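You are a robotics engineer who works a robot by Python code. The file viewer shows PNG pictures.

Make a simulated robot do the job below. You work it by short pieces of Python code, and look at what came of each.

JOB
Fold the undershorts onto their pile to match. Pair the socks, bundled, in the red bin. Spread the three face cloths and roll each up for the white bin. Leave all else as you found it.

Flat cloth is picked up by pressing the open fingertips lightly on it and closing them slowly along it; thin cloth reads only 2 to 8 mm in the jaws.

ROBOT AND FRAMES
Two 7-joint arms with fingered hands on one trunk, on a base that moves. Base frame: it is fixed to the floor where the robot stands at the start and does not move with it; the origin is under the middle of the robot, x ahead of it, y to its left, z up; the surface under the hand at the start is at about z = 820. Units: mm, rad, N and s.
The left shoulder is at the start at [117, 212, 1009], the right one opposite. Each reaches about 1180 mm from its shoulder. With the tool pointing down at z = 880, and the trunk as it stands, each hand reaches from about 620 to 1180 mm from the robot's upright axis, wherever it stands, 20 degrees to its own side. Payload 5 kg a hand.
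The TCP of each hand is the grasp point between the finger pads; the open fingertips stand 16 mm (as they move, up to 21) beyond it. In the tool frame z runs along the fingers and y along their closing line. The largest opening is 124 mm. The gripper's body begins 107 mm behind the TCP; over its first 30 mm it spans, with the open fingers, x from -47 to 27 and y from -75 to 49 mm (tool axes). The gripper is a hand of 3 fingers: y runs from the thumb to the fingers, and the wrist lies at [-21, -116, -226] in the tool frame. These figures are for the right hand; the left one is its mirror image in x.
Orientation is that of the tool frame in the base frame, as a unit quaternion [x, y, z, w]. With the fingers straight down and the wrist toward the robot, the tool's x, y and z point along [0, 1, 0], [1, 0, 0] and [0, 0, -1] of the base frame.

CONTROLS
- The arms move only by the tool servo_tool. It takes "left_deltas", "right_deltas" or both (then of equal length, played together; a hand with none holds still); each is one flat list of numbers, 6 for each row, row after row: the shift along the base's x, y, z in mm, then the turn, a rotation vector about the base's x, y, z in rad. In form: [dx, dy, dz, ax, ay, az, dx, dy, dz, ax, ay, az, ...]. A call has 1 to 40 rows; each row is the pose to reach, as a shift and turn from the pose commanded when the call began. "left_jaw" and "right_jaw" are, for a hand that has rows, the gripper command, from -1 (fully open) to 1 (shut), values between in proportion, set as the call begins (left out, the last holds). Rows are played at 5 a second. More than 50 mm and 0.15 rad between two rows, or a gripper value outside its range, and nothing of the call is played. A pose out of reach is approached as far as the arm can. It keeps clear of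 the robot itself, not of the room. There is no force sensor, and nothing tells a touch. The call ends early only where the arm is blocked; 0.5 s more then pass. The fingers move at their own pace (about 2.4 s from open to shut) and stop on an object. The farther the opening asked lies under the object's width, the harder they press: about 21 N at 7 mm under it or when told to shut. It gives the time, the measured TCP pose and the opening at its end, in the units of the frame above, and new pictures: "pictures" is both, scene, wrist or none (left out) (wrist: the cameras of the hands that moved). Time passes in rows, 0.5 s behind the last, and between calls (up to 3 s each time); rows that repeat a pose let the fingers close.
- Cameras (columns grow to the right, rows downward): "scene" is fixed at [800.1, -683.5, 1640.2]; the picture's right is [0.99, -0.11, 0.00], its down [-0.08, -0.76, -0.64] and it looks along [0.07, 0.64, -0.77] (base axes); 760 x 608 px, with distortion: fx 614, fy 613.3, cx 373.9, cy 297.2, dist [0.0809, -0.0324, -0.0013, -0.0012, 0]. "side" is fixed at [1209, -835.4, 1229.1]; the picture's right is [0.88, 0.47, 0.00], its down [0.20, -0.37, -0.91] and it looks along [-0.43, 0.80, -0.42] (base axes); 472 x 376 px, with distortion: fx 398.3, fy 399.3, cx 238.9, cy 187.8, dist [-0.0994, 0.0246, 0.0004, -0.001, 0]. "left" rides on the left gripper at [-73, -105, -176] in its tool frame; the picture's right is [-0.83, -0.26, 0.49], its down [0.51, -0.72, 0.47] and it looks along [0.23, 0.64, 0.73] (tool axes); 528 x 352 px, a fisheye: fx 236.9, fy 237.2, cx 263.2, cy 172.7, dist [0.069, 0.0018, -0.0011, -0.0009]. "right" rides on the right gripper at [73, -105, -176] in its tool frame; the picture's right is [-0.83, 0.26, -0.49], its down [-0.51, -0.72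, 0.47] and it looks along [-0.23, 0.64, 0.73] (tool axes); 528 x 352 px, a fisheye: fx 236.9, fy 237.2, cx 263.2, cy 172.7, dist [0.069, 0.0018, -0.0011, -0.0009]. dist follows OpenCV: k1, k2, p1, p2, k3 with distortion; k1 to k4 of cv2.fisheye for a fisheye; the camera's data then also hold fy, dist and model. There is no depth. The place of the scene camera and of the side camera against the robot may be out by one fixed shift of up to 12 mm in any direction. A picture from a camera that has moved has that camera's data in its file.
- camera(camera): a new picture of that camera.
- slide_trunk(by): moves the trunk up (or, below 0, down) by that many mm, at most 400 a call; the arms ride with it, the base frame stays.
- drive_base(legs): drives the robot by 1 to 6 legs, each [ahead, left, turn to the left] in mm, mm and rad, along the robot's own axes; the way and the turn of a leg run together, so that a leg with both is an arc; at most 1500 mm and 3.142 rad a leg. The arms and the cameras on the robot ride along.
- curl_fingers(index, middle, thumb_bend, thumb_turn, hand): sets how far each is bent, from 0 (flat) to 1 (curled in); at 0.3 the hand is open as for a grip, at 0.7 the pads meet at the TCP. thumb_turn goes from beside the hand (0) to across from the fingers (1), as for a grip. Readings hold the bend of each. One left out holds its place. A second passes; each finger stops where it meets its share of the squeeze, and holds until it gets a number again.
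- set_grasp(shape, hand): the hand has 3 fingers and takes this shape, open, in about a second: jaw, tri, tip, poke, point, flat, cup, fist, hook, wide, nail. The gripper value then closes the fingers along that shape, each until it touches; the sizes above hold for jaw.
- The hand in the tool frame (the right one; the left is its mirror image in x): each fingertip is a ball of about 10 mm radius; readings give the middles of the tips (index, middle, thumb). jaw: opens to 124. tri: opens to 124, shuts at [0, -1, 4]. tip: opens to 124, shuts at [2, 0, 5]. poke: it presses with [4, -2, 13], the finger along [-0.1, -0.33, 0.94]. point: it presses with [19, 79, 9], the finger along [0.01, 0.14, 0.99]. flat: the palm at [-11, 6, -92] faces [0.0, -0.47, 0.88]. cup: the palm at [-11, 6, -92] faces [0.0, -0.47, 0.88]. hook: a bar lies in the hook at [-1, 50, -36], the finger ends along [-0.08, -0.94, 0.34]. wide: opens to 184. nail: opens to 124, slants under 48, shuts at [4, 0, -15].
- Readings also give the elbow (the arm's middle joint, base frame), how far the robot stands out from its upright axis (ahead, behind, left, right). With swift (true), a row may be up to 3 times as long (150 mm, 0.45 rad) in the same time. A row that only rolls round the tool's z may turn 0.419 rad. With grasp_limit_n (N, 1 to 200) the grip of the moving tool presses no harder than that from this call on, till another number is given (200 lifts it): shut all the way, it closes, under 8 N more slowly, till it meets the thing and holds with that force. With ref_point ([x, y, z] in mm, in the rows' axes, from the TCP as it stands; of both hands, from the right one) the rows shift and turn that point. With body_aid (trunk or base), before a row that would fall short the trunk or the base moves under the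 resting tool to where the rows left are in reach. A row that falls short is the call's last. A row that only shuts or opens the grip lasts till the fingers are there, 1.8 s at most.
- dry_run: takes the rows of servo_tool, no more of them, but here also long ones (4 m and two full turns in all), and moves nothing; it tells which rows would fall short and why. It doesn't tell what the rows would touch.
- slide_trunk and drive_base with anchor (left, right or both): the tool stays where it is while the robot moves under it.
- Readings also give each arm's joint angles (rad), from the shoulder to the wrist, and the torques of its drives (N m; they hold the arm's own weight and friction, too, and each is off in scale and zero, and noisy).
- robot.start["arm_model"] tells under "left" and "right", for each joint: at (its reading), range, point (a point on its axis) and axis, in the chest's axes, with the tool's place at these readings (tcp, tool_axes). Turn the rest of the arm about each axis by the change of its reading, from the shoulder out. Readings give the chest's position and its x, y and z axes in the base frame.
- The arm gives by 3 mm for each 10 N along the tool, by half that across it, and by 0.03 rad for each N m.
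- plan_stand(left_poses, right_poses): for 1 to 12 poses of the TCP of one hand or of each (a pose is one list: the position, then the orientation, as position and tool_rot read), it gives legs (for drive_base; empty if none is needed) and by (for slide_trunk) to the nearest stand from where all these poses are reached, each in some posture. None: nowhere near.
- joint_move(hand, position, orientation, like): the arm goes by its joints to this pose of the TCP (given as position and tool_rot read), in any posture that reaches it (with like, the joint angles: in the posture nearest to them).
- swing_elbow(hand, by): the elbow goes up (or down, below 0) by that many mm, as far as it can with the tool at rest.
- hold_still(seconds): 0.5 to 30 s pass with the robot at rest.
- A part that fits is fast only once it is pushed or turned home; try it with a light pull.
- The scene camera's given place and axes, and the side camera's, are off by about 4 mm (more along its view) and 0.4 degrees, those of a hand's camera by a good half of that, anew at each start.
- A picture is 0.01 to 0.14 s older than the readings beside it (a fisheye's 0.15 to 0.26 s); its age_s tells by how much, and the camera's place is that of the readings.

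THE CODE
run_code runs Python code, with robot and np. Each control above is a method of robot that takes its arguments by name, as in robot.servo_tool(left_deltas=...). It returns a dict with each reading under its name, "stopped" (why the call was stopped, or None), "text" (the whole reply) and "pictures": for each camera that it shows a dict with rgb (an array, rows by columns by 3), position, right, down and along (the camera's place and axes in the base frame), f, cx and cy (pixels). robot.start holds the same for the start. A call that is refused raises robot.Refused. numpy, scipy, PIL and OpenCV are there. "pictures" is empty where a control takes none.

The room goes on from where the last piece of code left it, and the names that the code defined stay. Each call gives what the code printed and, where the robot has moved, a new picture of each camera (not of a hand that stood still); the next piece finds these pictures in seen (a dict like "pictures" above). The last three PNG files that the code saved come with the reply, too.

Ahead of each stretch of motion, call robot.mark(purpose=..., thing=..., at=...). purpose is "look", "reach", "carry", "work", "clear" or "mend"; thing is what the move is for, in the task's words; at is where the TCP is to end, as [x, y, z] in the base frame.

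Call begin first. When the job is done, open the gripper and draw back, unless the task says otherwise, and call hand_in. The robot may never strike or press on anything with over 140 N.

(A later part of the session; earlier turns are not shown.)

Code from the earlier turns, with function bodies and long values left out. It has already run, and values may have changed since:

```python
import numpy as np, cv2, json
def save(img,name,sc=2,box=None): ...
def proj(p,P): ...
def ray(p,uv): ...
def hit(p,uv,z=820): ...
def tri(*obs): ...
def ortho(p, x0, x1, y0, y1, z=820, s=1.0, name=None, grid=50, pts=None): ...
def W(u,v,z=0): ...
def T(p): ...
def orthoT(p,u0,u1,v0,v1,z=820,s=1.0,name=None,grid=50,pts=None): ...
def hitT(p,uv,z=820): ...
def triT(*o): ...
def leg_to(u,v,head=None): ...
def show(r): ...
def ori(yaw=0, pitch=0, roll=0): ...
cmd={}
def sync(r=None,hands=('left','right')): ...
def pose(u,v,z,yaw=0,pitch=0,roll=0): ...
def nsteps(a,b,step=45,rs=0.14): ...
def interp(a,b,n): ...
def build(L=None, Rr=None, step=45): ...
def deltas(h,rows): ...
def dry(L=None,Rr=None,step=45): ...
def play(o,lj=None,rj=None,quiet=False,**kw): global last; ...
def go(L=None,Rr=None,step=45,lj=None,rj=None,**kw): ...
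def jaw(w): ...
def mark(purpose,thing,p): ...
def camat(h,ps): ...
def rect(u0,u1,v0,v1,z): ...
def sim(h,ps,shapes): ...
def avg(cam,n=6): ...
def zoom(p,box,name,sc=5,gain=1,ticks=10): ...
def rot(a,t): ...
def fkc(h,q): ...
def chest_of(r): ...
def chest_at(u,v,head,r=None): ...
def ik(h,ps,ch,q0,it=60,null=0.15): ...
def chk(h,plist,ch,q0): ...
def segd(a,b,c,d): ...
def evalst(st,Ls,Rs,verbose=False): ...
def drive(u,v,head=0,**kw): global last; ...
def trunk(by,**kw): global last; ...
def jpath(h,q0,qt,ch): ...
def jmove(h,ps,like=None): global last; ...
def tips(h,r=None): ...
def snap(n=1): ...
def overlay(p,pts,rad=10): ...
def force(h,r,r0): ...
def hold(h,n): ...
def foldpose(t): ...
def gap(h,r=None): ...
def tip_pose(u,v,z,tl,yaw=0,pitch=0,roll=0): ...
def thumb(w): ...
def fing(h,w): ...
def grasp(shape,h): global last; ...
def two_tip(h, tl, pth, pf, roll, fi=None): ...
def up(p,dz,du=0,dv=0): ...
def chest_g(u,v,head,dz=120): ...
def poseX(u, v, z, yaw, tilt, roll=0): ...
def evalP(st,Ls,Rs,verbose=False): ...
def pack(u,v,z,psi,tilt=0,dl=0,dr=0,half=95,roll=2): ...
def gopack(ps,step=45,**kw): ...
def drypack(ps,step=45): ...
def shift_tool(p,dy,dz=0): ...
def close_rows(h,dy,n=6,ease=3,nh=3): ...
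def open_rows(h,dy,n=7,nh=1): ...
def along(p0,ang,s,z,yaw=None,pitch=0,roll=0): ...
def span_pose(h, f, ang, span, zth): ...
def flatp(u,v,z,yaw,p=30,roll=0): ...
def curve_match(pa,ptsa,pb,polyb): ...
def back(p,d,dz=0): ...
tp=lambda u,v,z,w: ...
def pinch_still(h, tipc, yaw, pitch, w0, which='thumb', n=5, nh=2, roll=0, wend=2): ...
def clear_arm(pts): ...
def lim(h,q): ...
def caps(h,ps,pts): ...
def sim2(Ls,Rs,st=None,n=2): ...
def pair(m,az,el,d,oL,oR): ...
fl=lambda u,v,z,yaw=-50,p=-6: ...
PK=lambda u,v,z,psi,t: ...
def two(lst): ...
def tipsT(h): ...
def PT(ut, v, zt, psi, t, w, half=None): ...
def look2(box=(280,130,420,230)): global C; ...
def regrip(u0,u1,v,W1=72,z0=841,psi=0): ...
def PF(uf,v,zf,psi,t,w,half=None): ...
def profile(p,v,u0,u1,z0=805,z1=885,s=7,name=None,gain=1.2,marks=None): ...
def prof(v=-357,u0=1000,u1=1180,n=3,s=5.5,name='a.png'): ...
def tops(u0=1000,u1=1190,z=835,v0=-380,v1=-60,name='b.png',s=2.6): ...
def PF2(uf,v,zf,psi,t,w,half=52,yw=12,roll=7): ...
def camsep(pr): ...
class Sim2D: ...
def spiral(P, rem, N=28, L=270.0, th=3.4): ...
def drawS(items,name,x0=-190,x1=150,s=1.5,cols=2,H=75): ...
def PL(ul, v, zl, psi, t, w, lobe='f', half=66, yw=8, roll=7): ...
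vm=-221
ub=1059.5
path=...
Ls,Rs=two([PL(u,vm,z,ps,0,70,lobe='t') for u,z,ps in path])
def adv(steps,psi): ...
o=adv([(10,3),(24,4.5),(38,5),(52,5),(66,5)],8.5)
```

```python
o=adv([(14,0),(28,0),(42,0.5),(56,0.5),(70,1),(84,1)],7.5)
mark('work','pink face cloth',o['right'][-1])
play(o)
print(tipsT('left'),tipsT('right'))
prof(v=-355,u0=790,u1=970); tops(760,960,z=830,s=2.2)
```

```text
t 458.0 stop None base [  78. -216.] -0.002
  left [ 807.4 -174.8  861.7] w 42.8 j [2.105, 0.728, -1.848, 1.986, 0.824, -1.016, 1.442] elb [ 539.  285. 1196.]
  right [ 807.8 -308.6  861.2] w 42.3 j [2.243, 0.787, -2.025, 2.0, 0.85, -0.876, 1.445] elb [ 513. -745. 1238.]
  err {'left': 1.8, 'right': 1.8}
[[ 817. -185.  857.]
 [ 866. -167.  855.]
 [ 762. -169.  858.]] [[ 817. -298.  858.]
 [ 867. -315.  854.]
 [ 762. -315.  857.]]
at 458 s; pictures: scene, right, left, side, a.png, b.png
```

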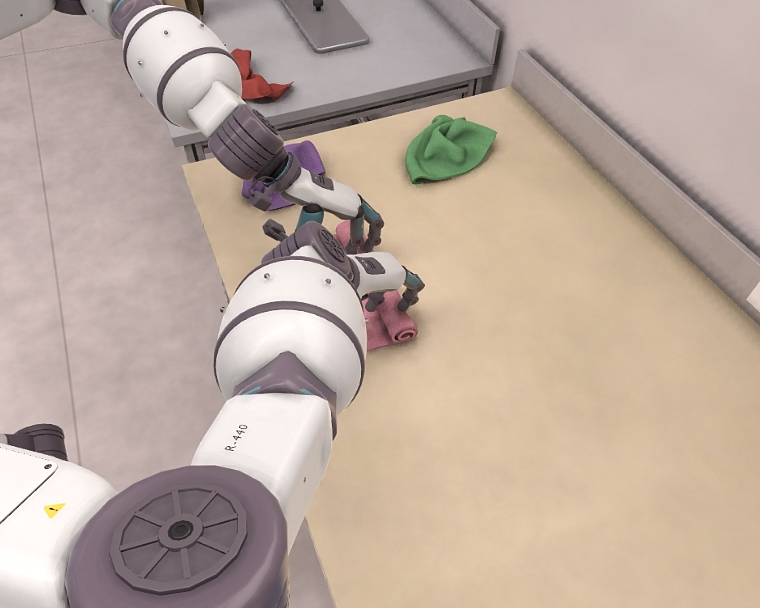

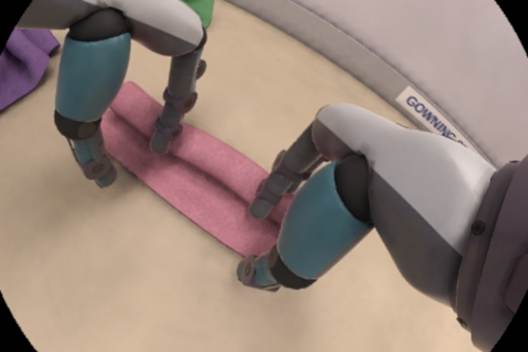

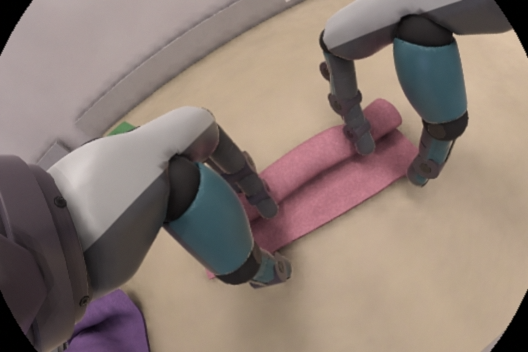

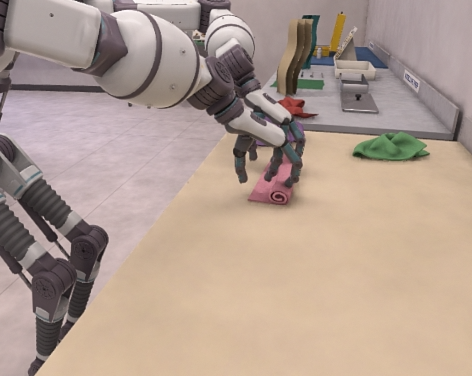

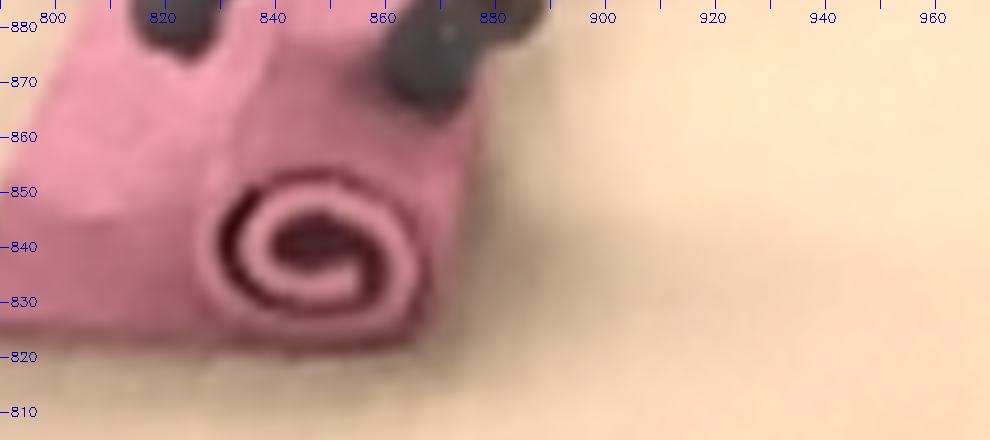

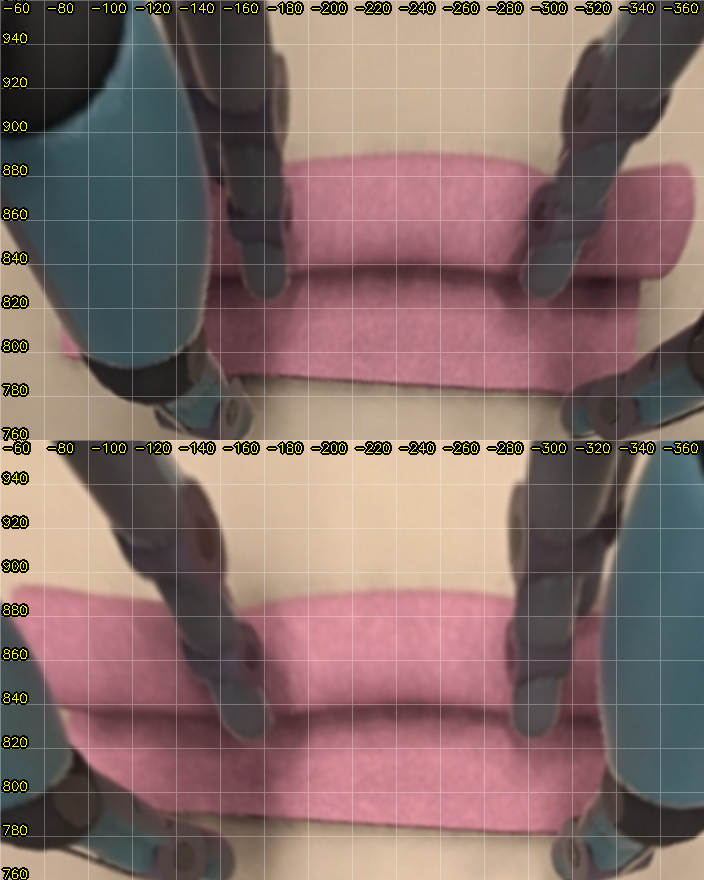

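```python
o=adv([(6,3.5),(15,5.5),(26,6.5),(38,6.5)],-1.5)
mark('work','pink face cloth',o['right'][-1])
play(o)
print(tipsT('left'),tipsT('right'))
prof(v=-355,u0=750,u1=930); tops(740,920,z=830,s=2.3)
```

```text
t 459.3 stop None base [  78. -216.] -0.002
  left [ 769.9 -173.8  866.9] w 42.8 j [2.087, 0.761, -1.84, 2.082, 0.784, -1.068, 1.491] elb [ 528.  300. 1193.]
  right [ 770.5 -306.9  866.7] w 42.3 j [2.231, 0.822, -2.018, 2.096, 0.801, -0.929, 1.497] elb [ 501. -759. 1241.]
  err {'left': 1.3, 'right': 1.2}
[[ 780. -184.  862.]
 [ 829. -166.  860.]
 [ 725. -168.  863.]] [[ 779. -296.  863.]
 [ 830. -313.  860.]
 [ 725. -314.  862.]]
at 459 s; pictures: scene, right, left, side, a.png, b.png
```

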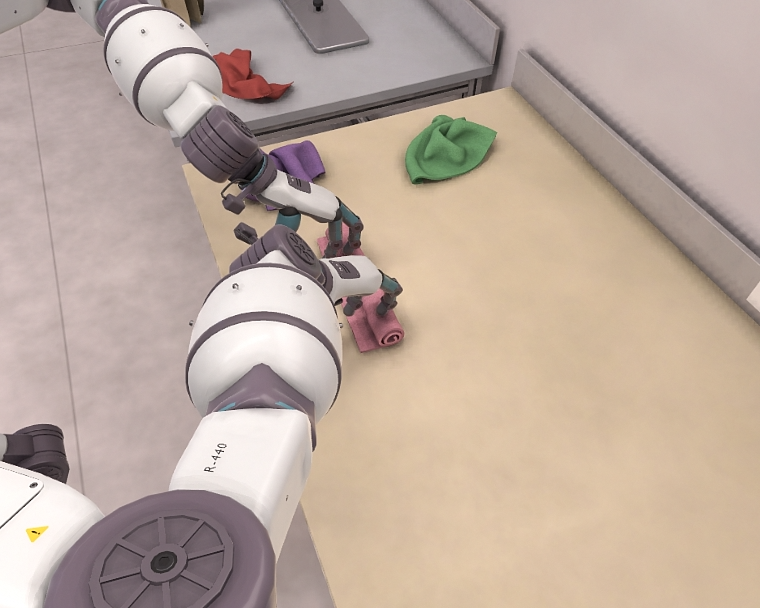

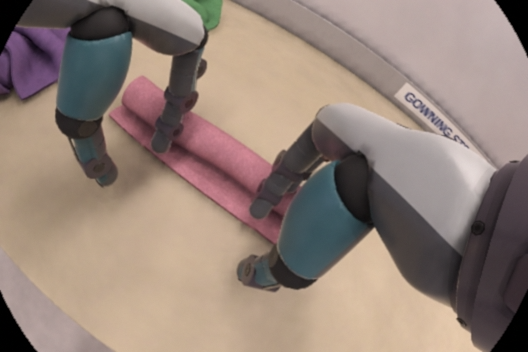

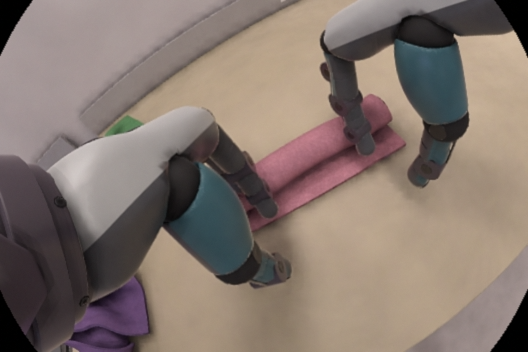

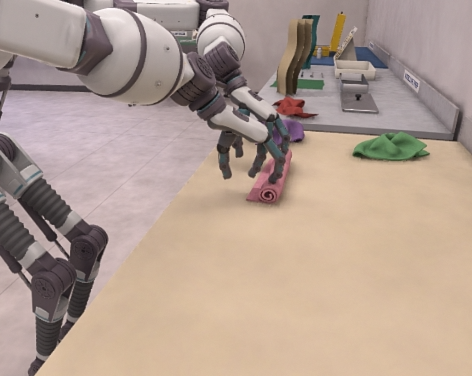

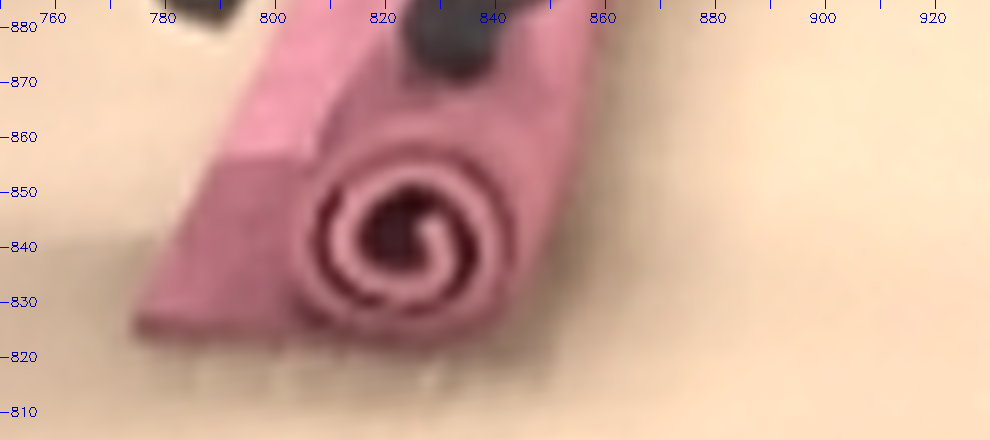

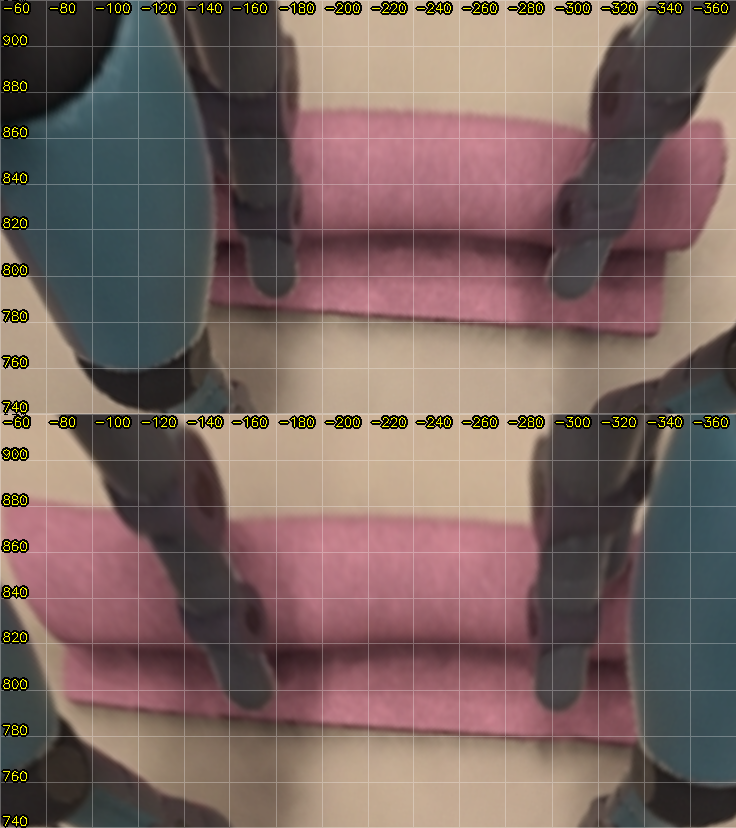

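```python
vm=-232
ptsL=[(None,0)]
p=cmd['left']
rows=[up(p,8),up(p,17,2,0)]+[PL(u,vm,z,-4,t,70)[0] for u,z,t in [(838,879,-1),(862,877,-2),(878,864,-3),(881,848,-3),(879,840,-3)]]
mark('work','pink face cloth',rows[-1])
play({'left':rows},lj=jaw(70))
print(tipsT('left'),tipsT('right'))
prof(v=-355,u0=750,u1=930); tops(740,920,z=838,s=2.3)
```

```text
t 461.2 stop None base [  78. -216.] -0.002
  left [ 837.9 -162.4  848. ] w 69.6 j [2.087, 0.719, -1.848, 1.855, 0.967, -0.906, 1.234] elb [ 541.  284. 1193.]
  right [ 772.  -307.6  868.2] w 42.3 j [2.238, 0.824, -2.018, 2.098, 0.808, -0.93, 1.494] elb [ 501. -760. 1241.]
  err {'left': 1.5}
[[ 879. -180.  842.]
 [ 885. -156.  838.]
 [ 793. -153.  846.]] [[ 781. -297.  865.]
 [ 831. -314.  861.]
 [ 726. -314.  864.]]
at 461 s; pictures: scene, left, side, a.png, b.png
```

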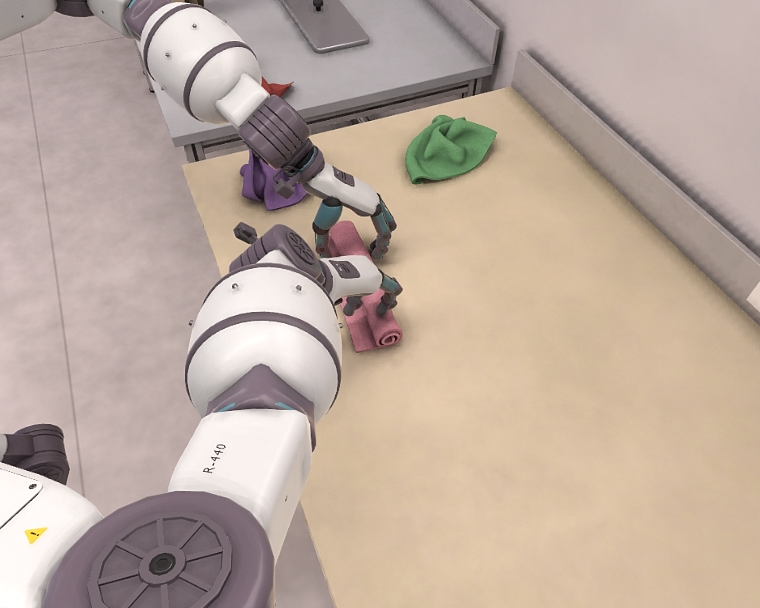

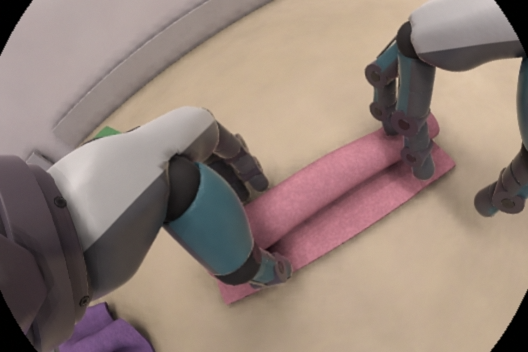

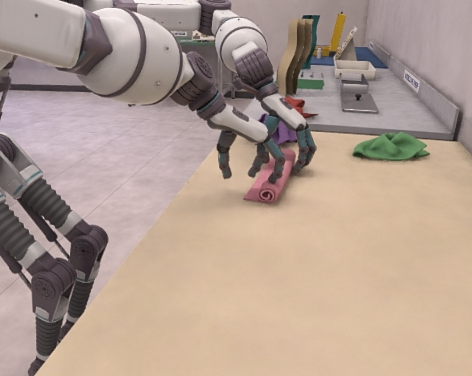

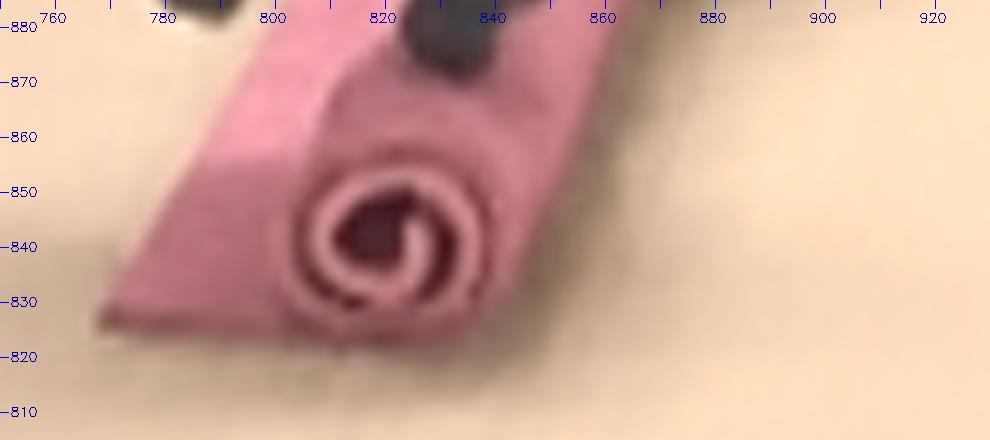

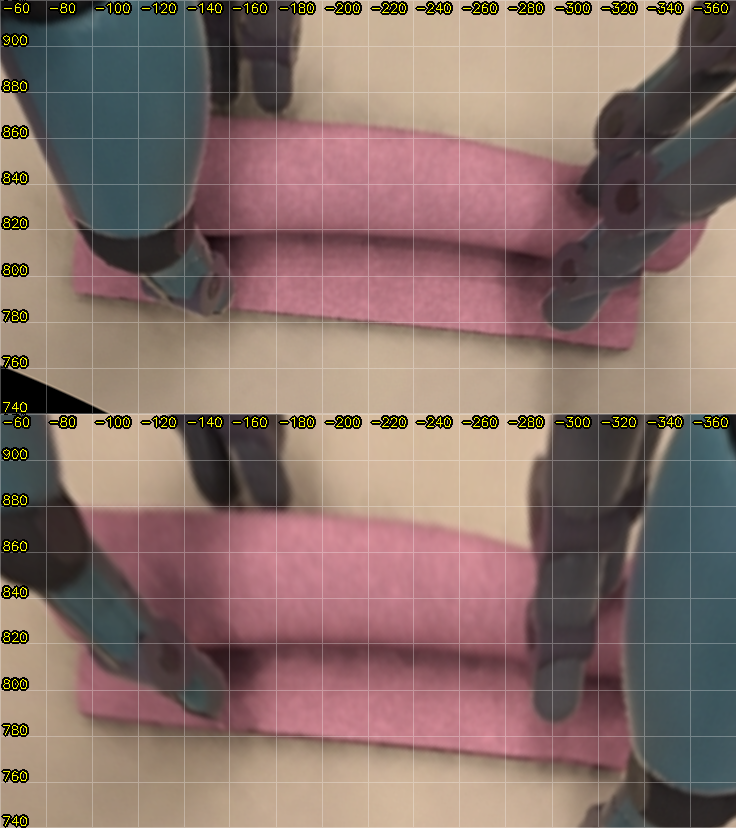

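```python
vm=-230
p=cmd['right']
rows=[up(p,8),up(p,17,2,0)]+[PL(u,vm,z,-6,t,70)[1] for u,z,t in [(842,879,-1),(862,877,-2),(877,864,-3),(879,848,-3),(876,840,-3)]]
mark('work','pink face cloth',rows[-1])
play({'right':rows},rj=jaw(70))
print(tipsT('left'),tipsT('right'))
prof(v=-350,u0=750,u1=930); tops(740,920,z=838,s=2.3)
```

```text
t 463.0 stop None base [  78. -216.] -0.002
  left [ 837.  -162.6  847.4] w 69.6 j [2.086, 0.716, -1.855, 1.855, 0.96, -0.901, 1.241] elb [ 541.  283. 1197.]
  right [ 824.1 -292.6  847.7] w 67.7 j [2.192, 0.712, -1.998, 1.922, 0.895, -0.941, 1.52] elb [ 539. -717. 1232.]
  err {'right': 1.8}
[[ 878. -180.  841.]
 [ 884. -157.  837.]
 [ 792. -154.  846.]] [[ 868. -282.  841.]
 [ 869. -305.  839.]
 [ 778. -294.  846.]]
at 463 s; pictures: scene, right, side, a.png, b.png
```

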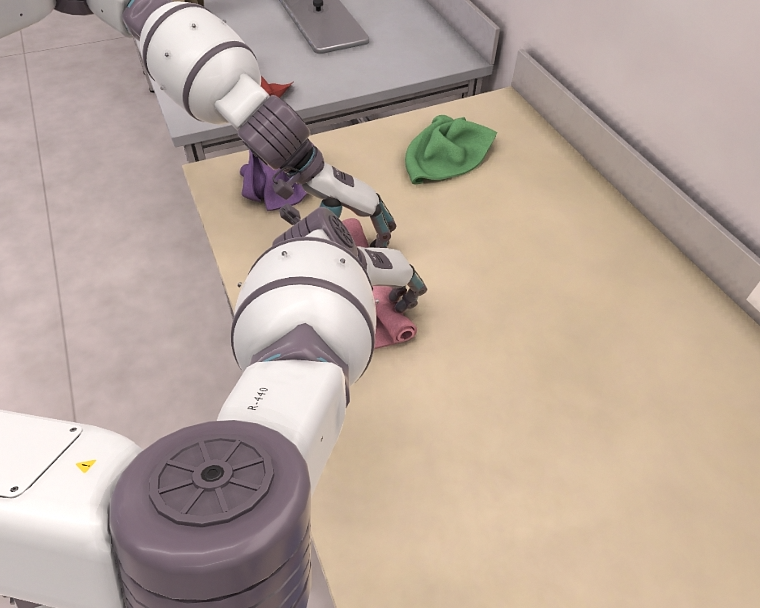

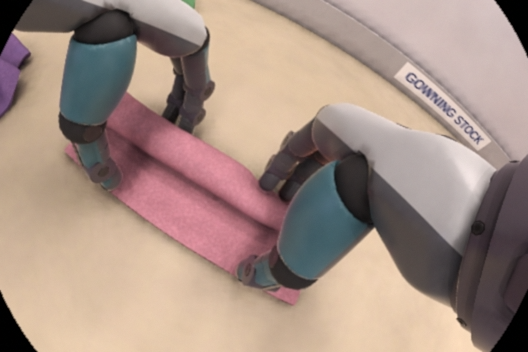

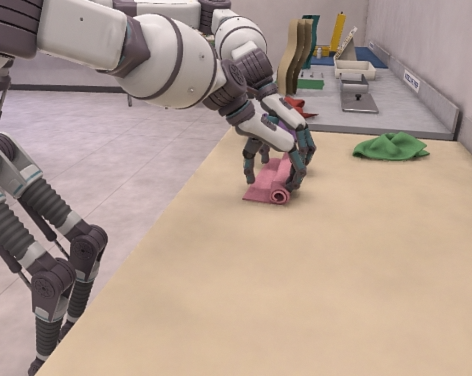

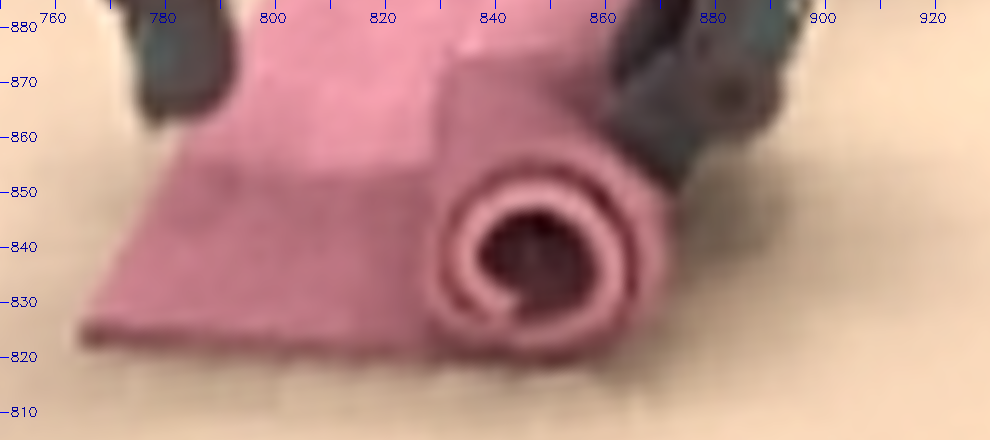

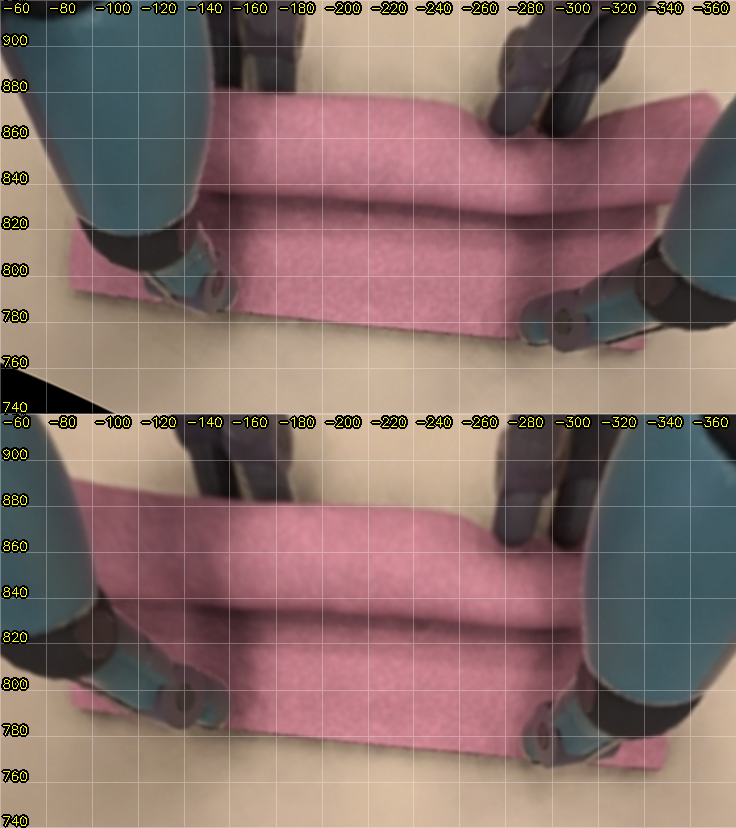

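```python
o=adv([((4,4),4.5),((11,12),9.5),((24,26),16),((39,43),20),((53,59),21.5),((66,74),22),((76,86),22)],-5.5)
mark('work','pink face cloth',o['right'][-1])
play(o)
print(tipsT('left'),tipsT('right'))
prof(v=-345,u0=720,u1=900); tops(710,890,z=835,s=2.3)
```

```text
t 465.1 stop None base [  78. -216.] -0.002
  left [ 762.3 -155.9  869.7] w 69.6 j [2.117, 0.806, -1.855, 2.073, 0.899, -0.993, 1.351] elb [ 516.  316. 1207.]
  right [ 737.  -284.9  869.4] w 70.6 j [2.236, 0.771, -2.004, 2.155, 0.836, -1.063, 1.656] elb [ 517. -740. 1243.]
  err {'left': 1.2, 'right': 3.0}
[[ 803. -174.  863.]
 [ 809. -150.  860.]
 [ 718. -147.  868.]] [[ 782. -274.  863.]
 [ 782. -298.  860.]
 [ 691. -287.  868.]]
at 465 s; pictures: scene, right, left, side, a.png, b.png
```

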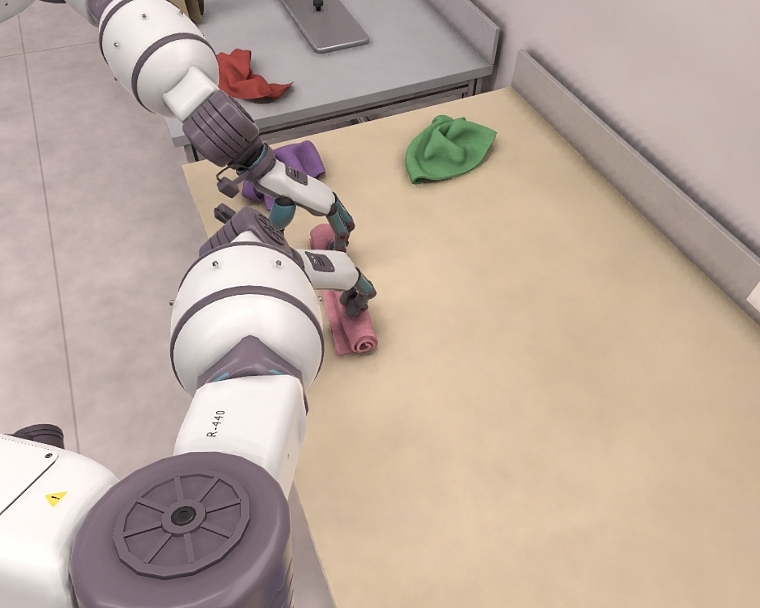

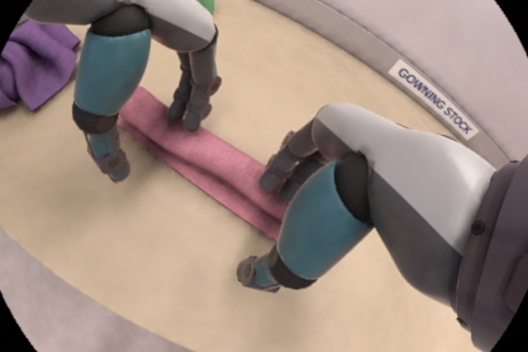

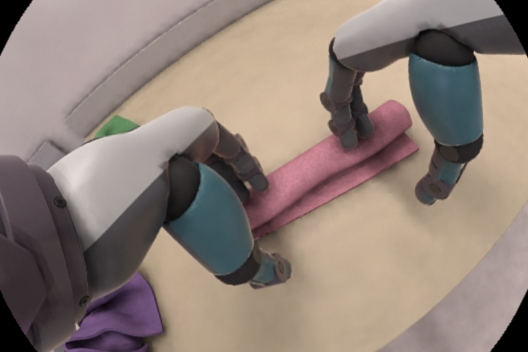

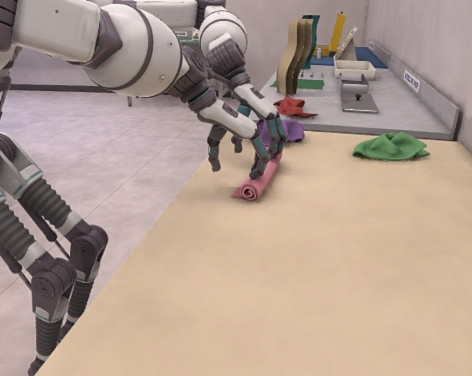

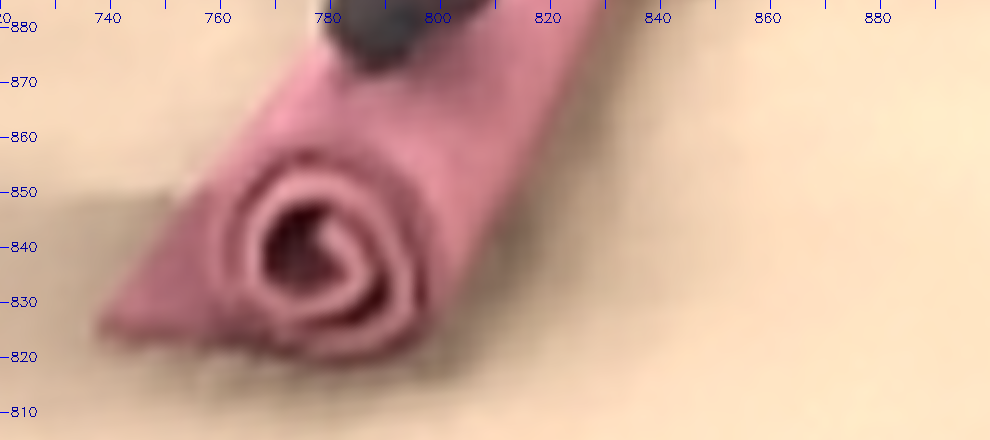

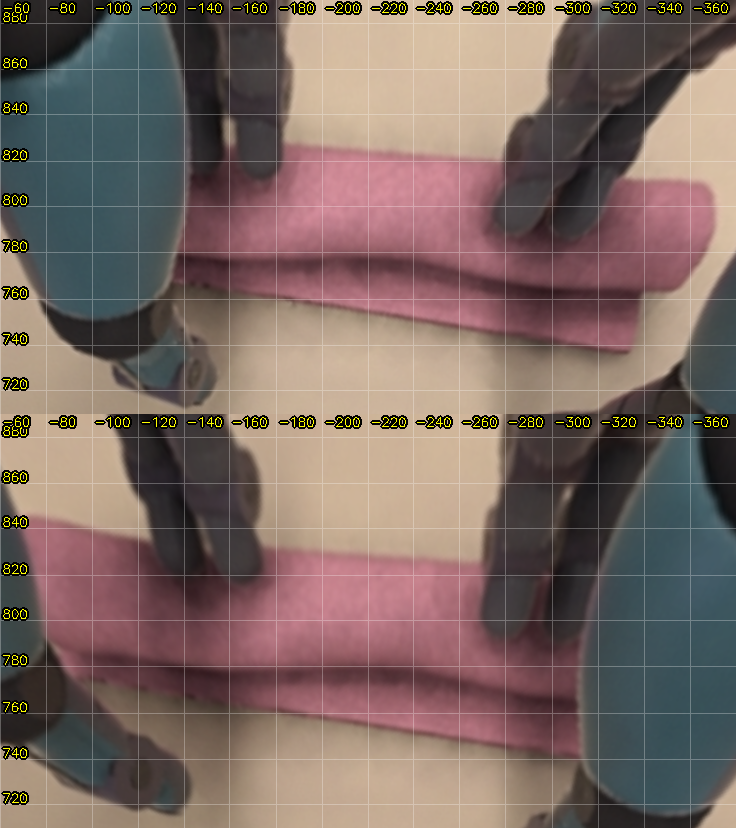

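```python
o=adv([((12,8),1),((24,15),1),((34,21),0.5)],-8)
pl=o['left'][-1]; pr=o['right'][-1]
vm=-221
rows=[up(pl,8),up(pl,17,3,0)]+[PL(u,vm,z,-9,t,70)[0] for u,z,t in [(794,880,-7),(815,872,-11),(824,854,-15),(823,838,-18)]]
o['left']+=rows; o['right']+=[pr]*len(rows)
mark('reach','pink face cloth',o['left'][-1])
play(o)
print(tipsT('left'),tipsT('right'))
prof(v=-342,u0=700,u1=880); tops(700,880,z=838,s=2.3)
```

```text
t 467.4 stop None base [  78. -216.] -0.002
  left [ 791.9 -148.5  856. ] w 69.6 j [2.126, 0.719, -1.85, 1.812, 1.367, -0.988, 0.942] elb [ 538.  283. 1210.]
  right [ 718.8 -280.3  871. ] w 70.6 j [2.224, 0.778, -1.997, 2.203, 0.812, -1.096, 1.688] elb [ 517. -742. 1242.]
  err {'left': 1.2, 'right': 1.4}
[[ 828. -169.  839.]
 [ 835. -146.  834.]
 [ 749. -136.  866.]] [[ 763. -269.  865.]
 [ 764. -294.  862.]
 [ 672. -282.  869.]]
at 467 s; pictures: scene, right, left, side, a.png, b.png
```

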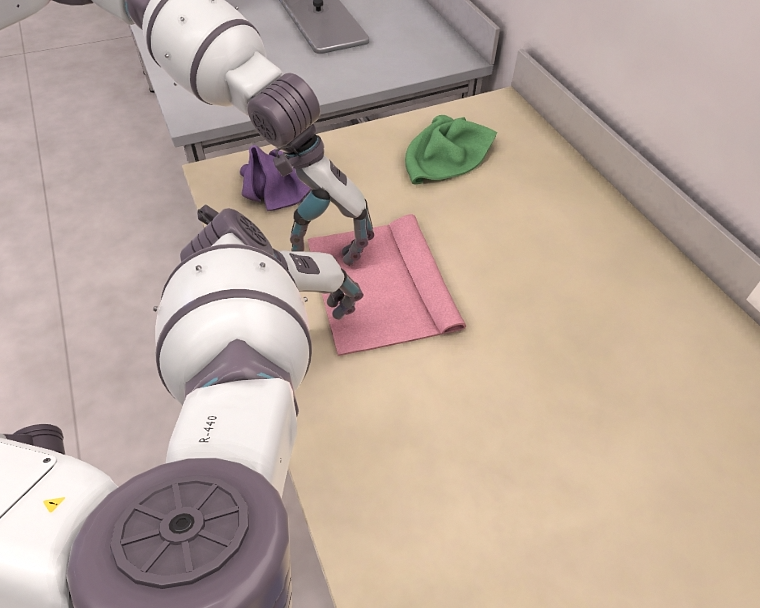

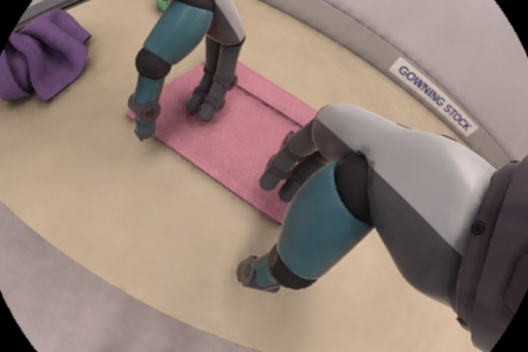

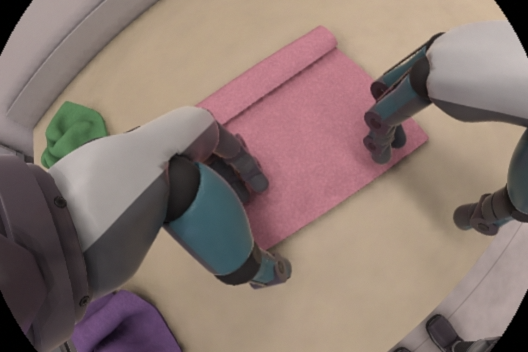

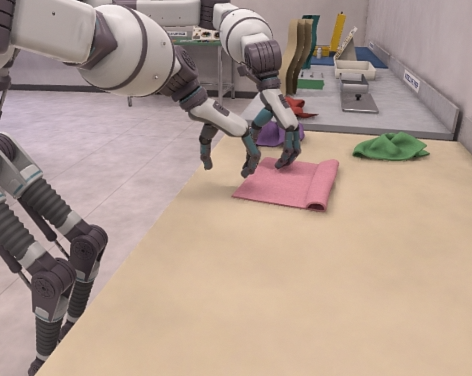

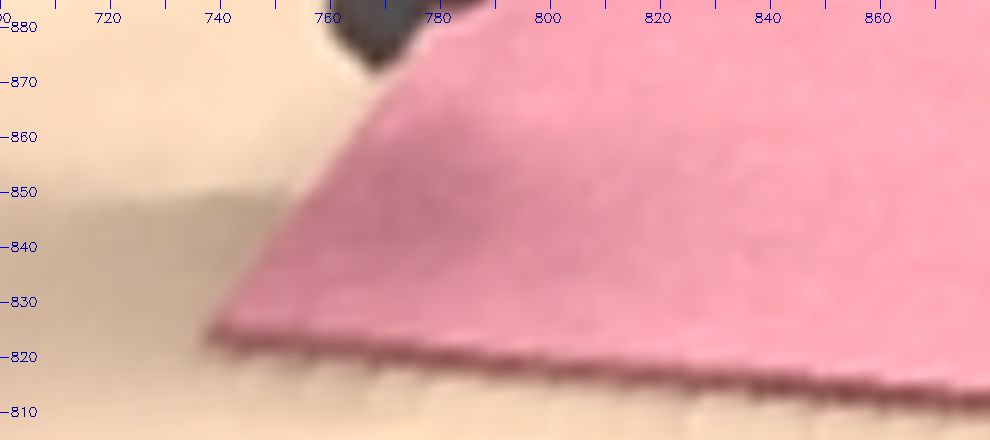

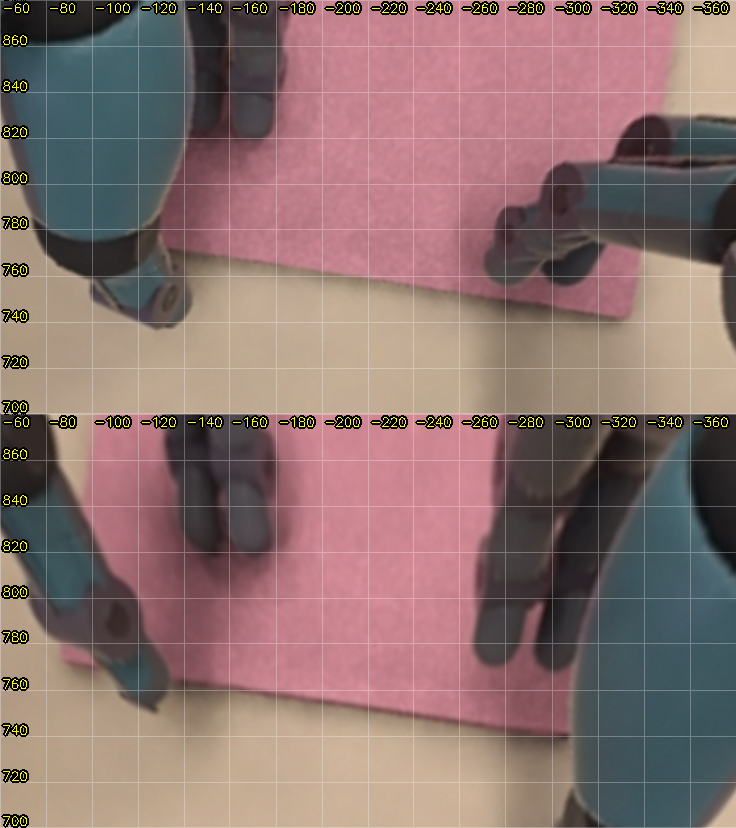

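```python
Sc=avg('scene',3)
orthoT(Sc,700,1040,-400,-40,z=825,s=2.6,name='c.png',grid=20)
prof(v=-362,u0=850,u1=1030);
```

```text
at 467 s; pictures: c.png, a.png
```

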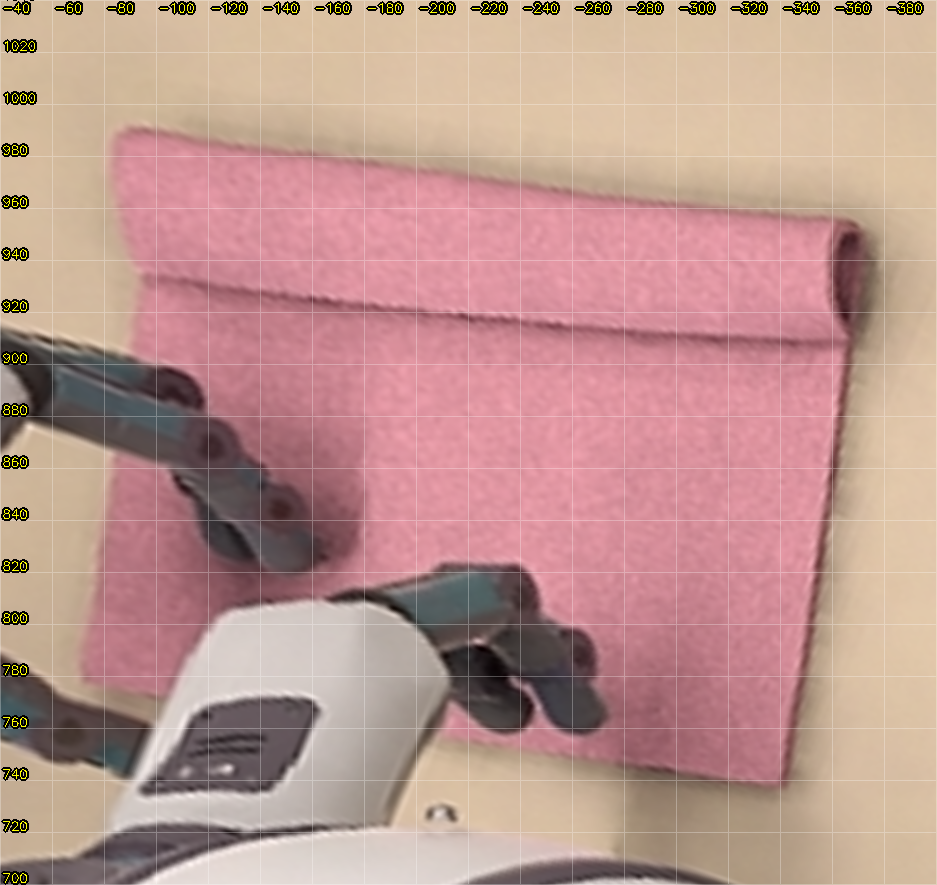

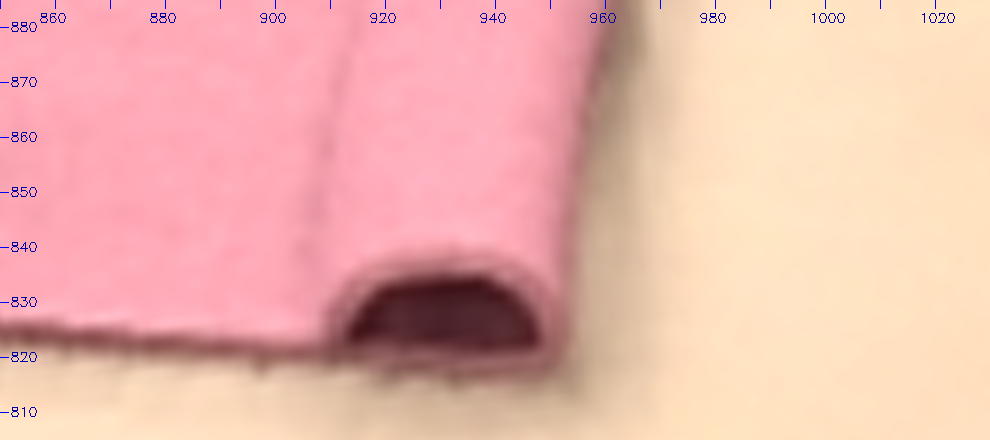

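```python
def line(uc,vc,psi):
    a=np.radians(psi)
    return lambda d:(uc+d*np.cos(a),vc+d*np.sin(a))
ln=line(967,-229,-7.3)
def TH_(d,z,t=0,psi=-7.3,w=70,lobe='t',**k):
    u,v=ln(d); return PL(u,v,z,psi,t,w,lobe=lobe,**k)
Ls,Rs=two([TH_(-150,876,-6),TH_(-30,872,-1),TH_(16,858,0)])
Ls=[up(cmd['left'],14)]+Ls; Rs=[up(cmd['right'],6,25)]+Rs
mark('mend','pink face cloth',Rs[-1])
go(Ls,Rs,step=40,quiet=True)
for h in ('left','right'):
    last=robot.curl_fingers(index=0.68,middle=0.39,hand=h)
print(tipsT('left'),tipsT('right'))
tops(880,1040,z=832,s=2.4)
```

```text
[[1047. -184.  858.]
 [1096. -171.  855.]
 [ 992. -159.  857.]] [[1047. -291.  857.]
 [1075. -317.  856.]
 [ 973. -303.  859.]]
at 473 s; pictures: scene, right, left, side, b.png
```

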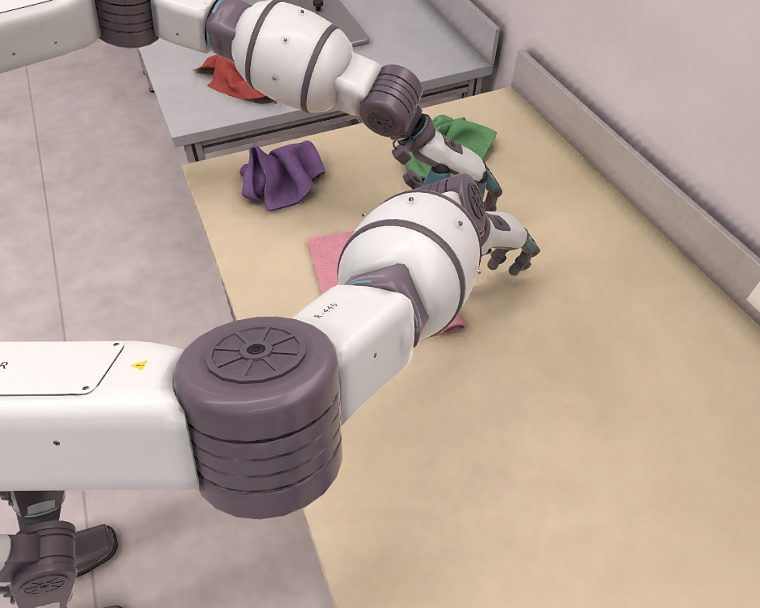

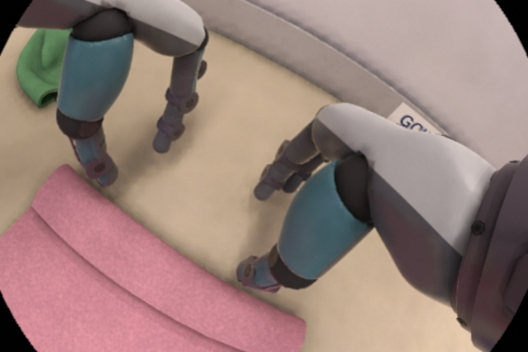

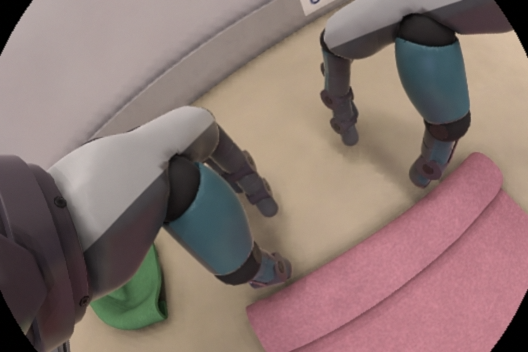

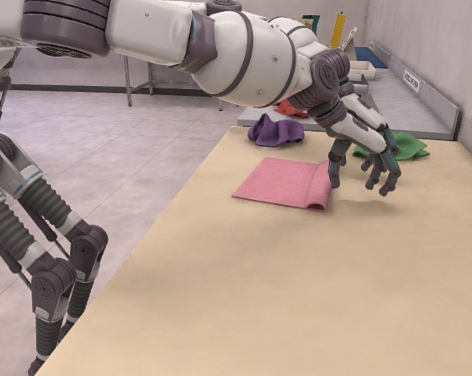

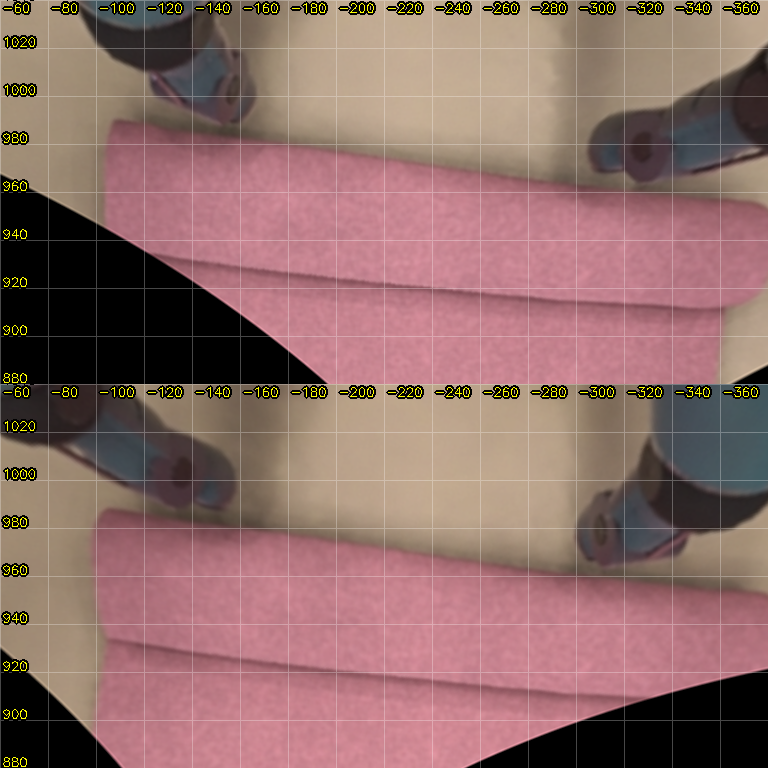

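```python
ln=line(970,-229,-7.6)
path=[(15,845),(14,834.5),(7,834.5),(1,838.5),(-7,843.5),(-17,848),(-29,851),(-43,852.5),(-58,853),(-73,853.5),(-88,853.5),(-103,853.5),(-118,854),(-133,854.5),(-146,855)]
Ls,Rs=two([TH_(d,z,0,psi=-7.8) for d,z in path])
mark('work','pink face cloth',Rs[-1])
play({'left':Ls,'right':Rs})
print(tipsT('left'),tipsT('right'))
prof(v=-360,u0=760,u1=940); tops(720,930,z=832,s=2.1)
```

```text
t 476.2 stop None base [  78. -216.] -0.002
  left [ 878.4 -148.5  858.3] w 43.9 j [2.093, 0.717, -1.847, 1.77, 1.002, -0.815, 1.094] elb [ 539.  283. 1197.]
  right [ 861.4 -283.3  861.4] w 44.2 j [2.196, 0.667, -1.984, 1.855, 0.862, -0.949, 1.548] elb [ 549. -697. 1237.]
  err {'left': 2.7, 'right': 3.2}
[[ 889. -161.  855.]
 [ 938. -149.  853.]
 [ 834. -137.  854.]] [[ 874. -273.  858.]
 [ 918. -299.  855.]
 [ 815. -283.  857.]]
at 476 s; pictures: scene, right, left, side, a.png, b.png
```

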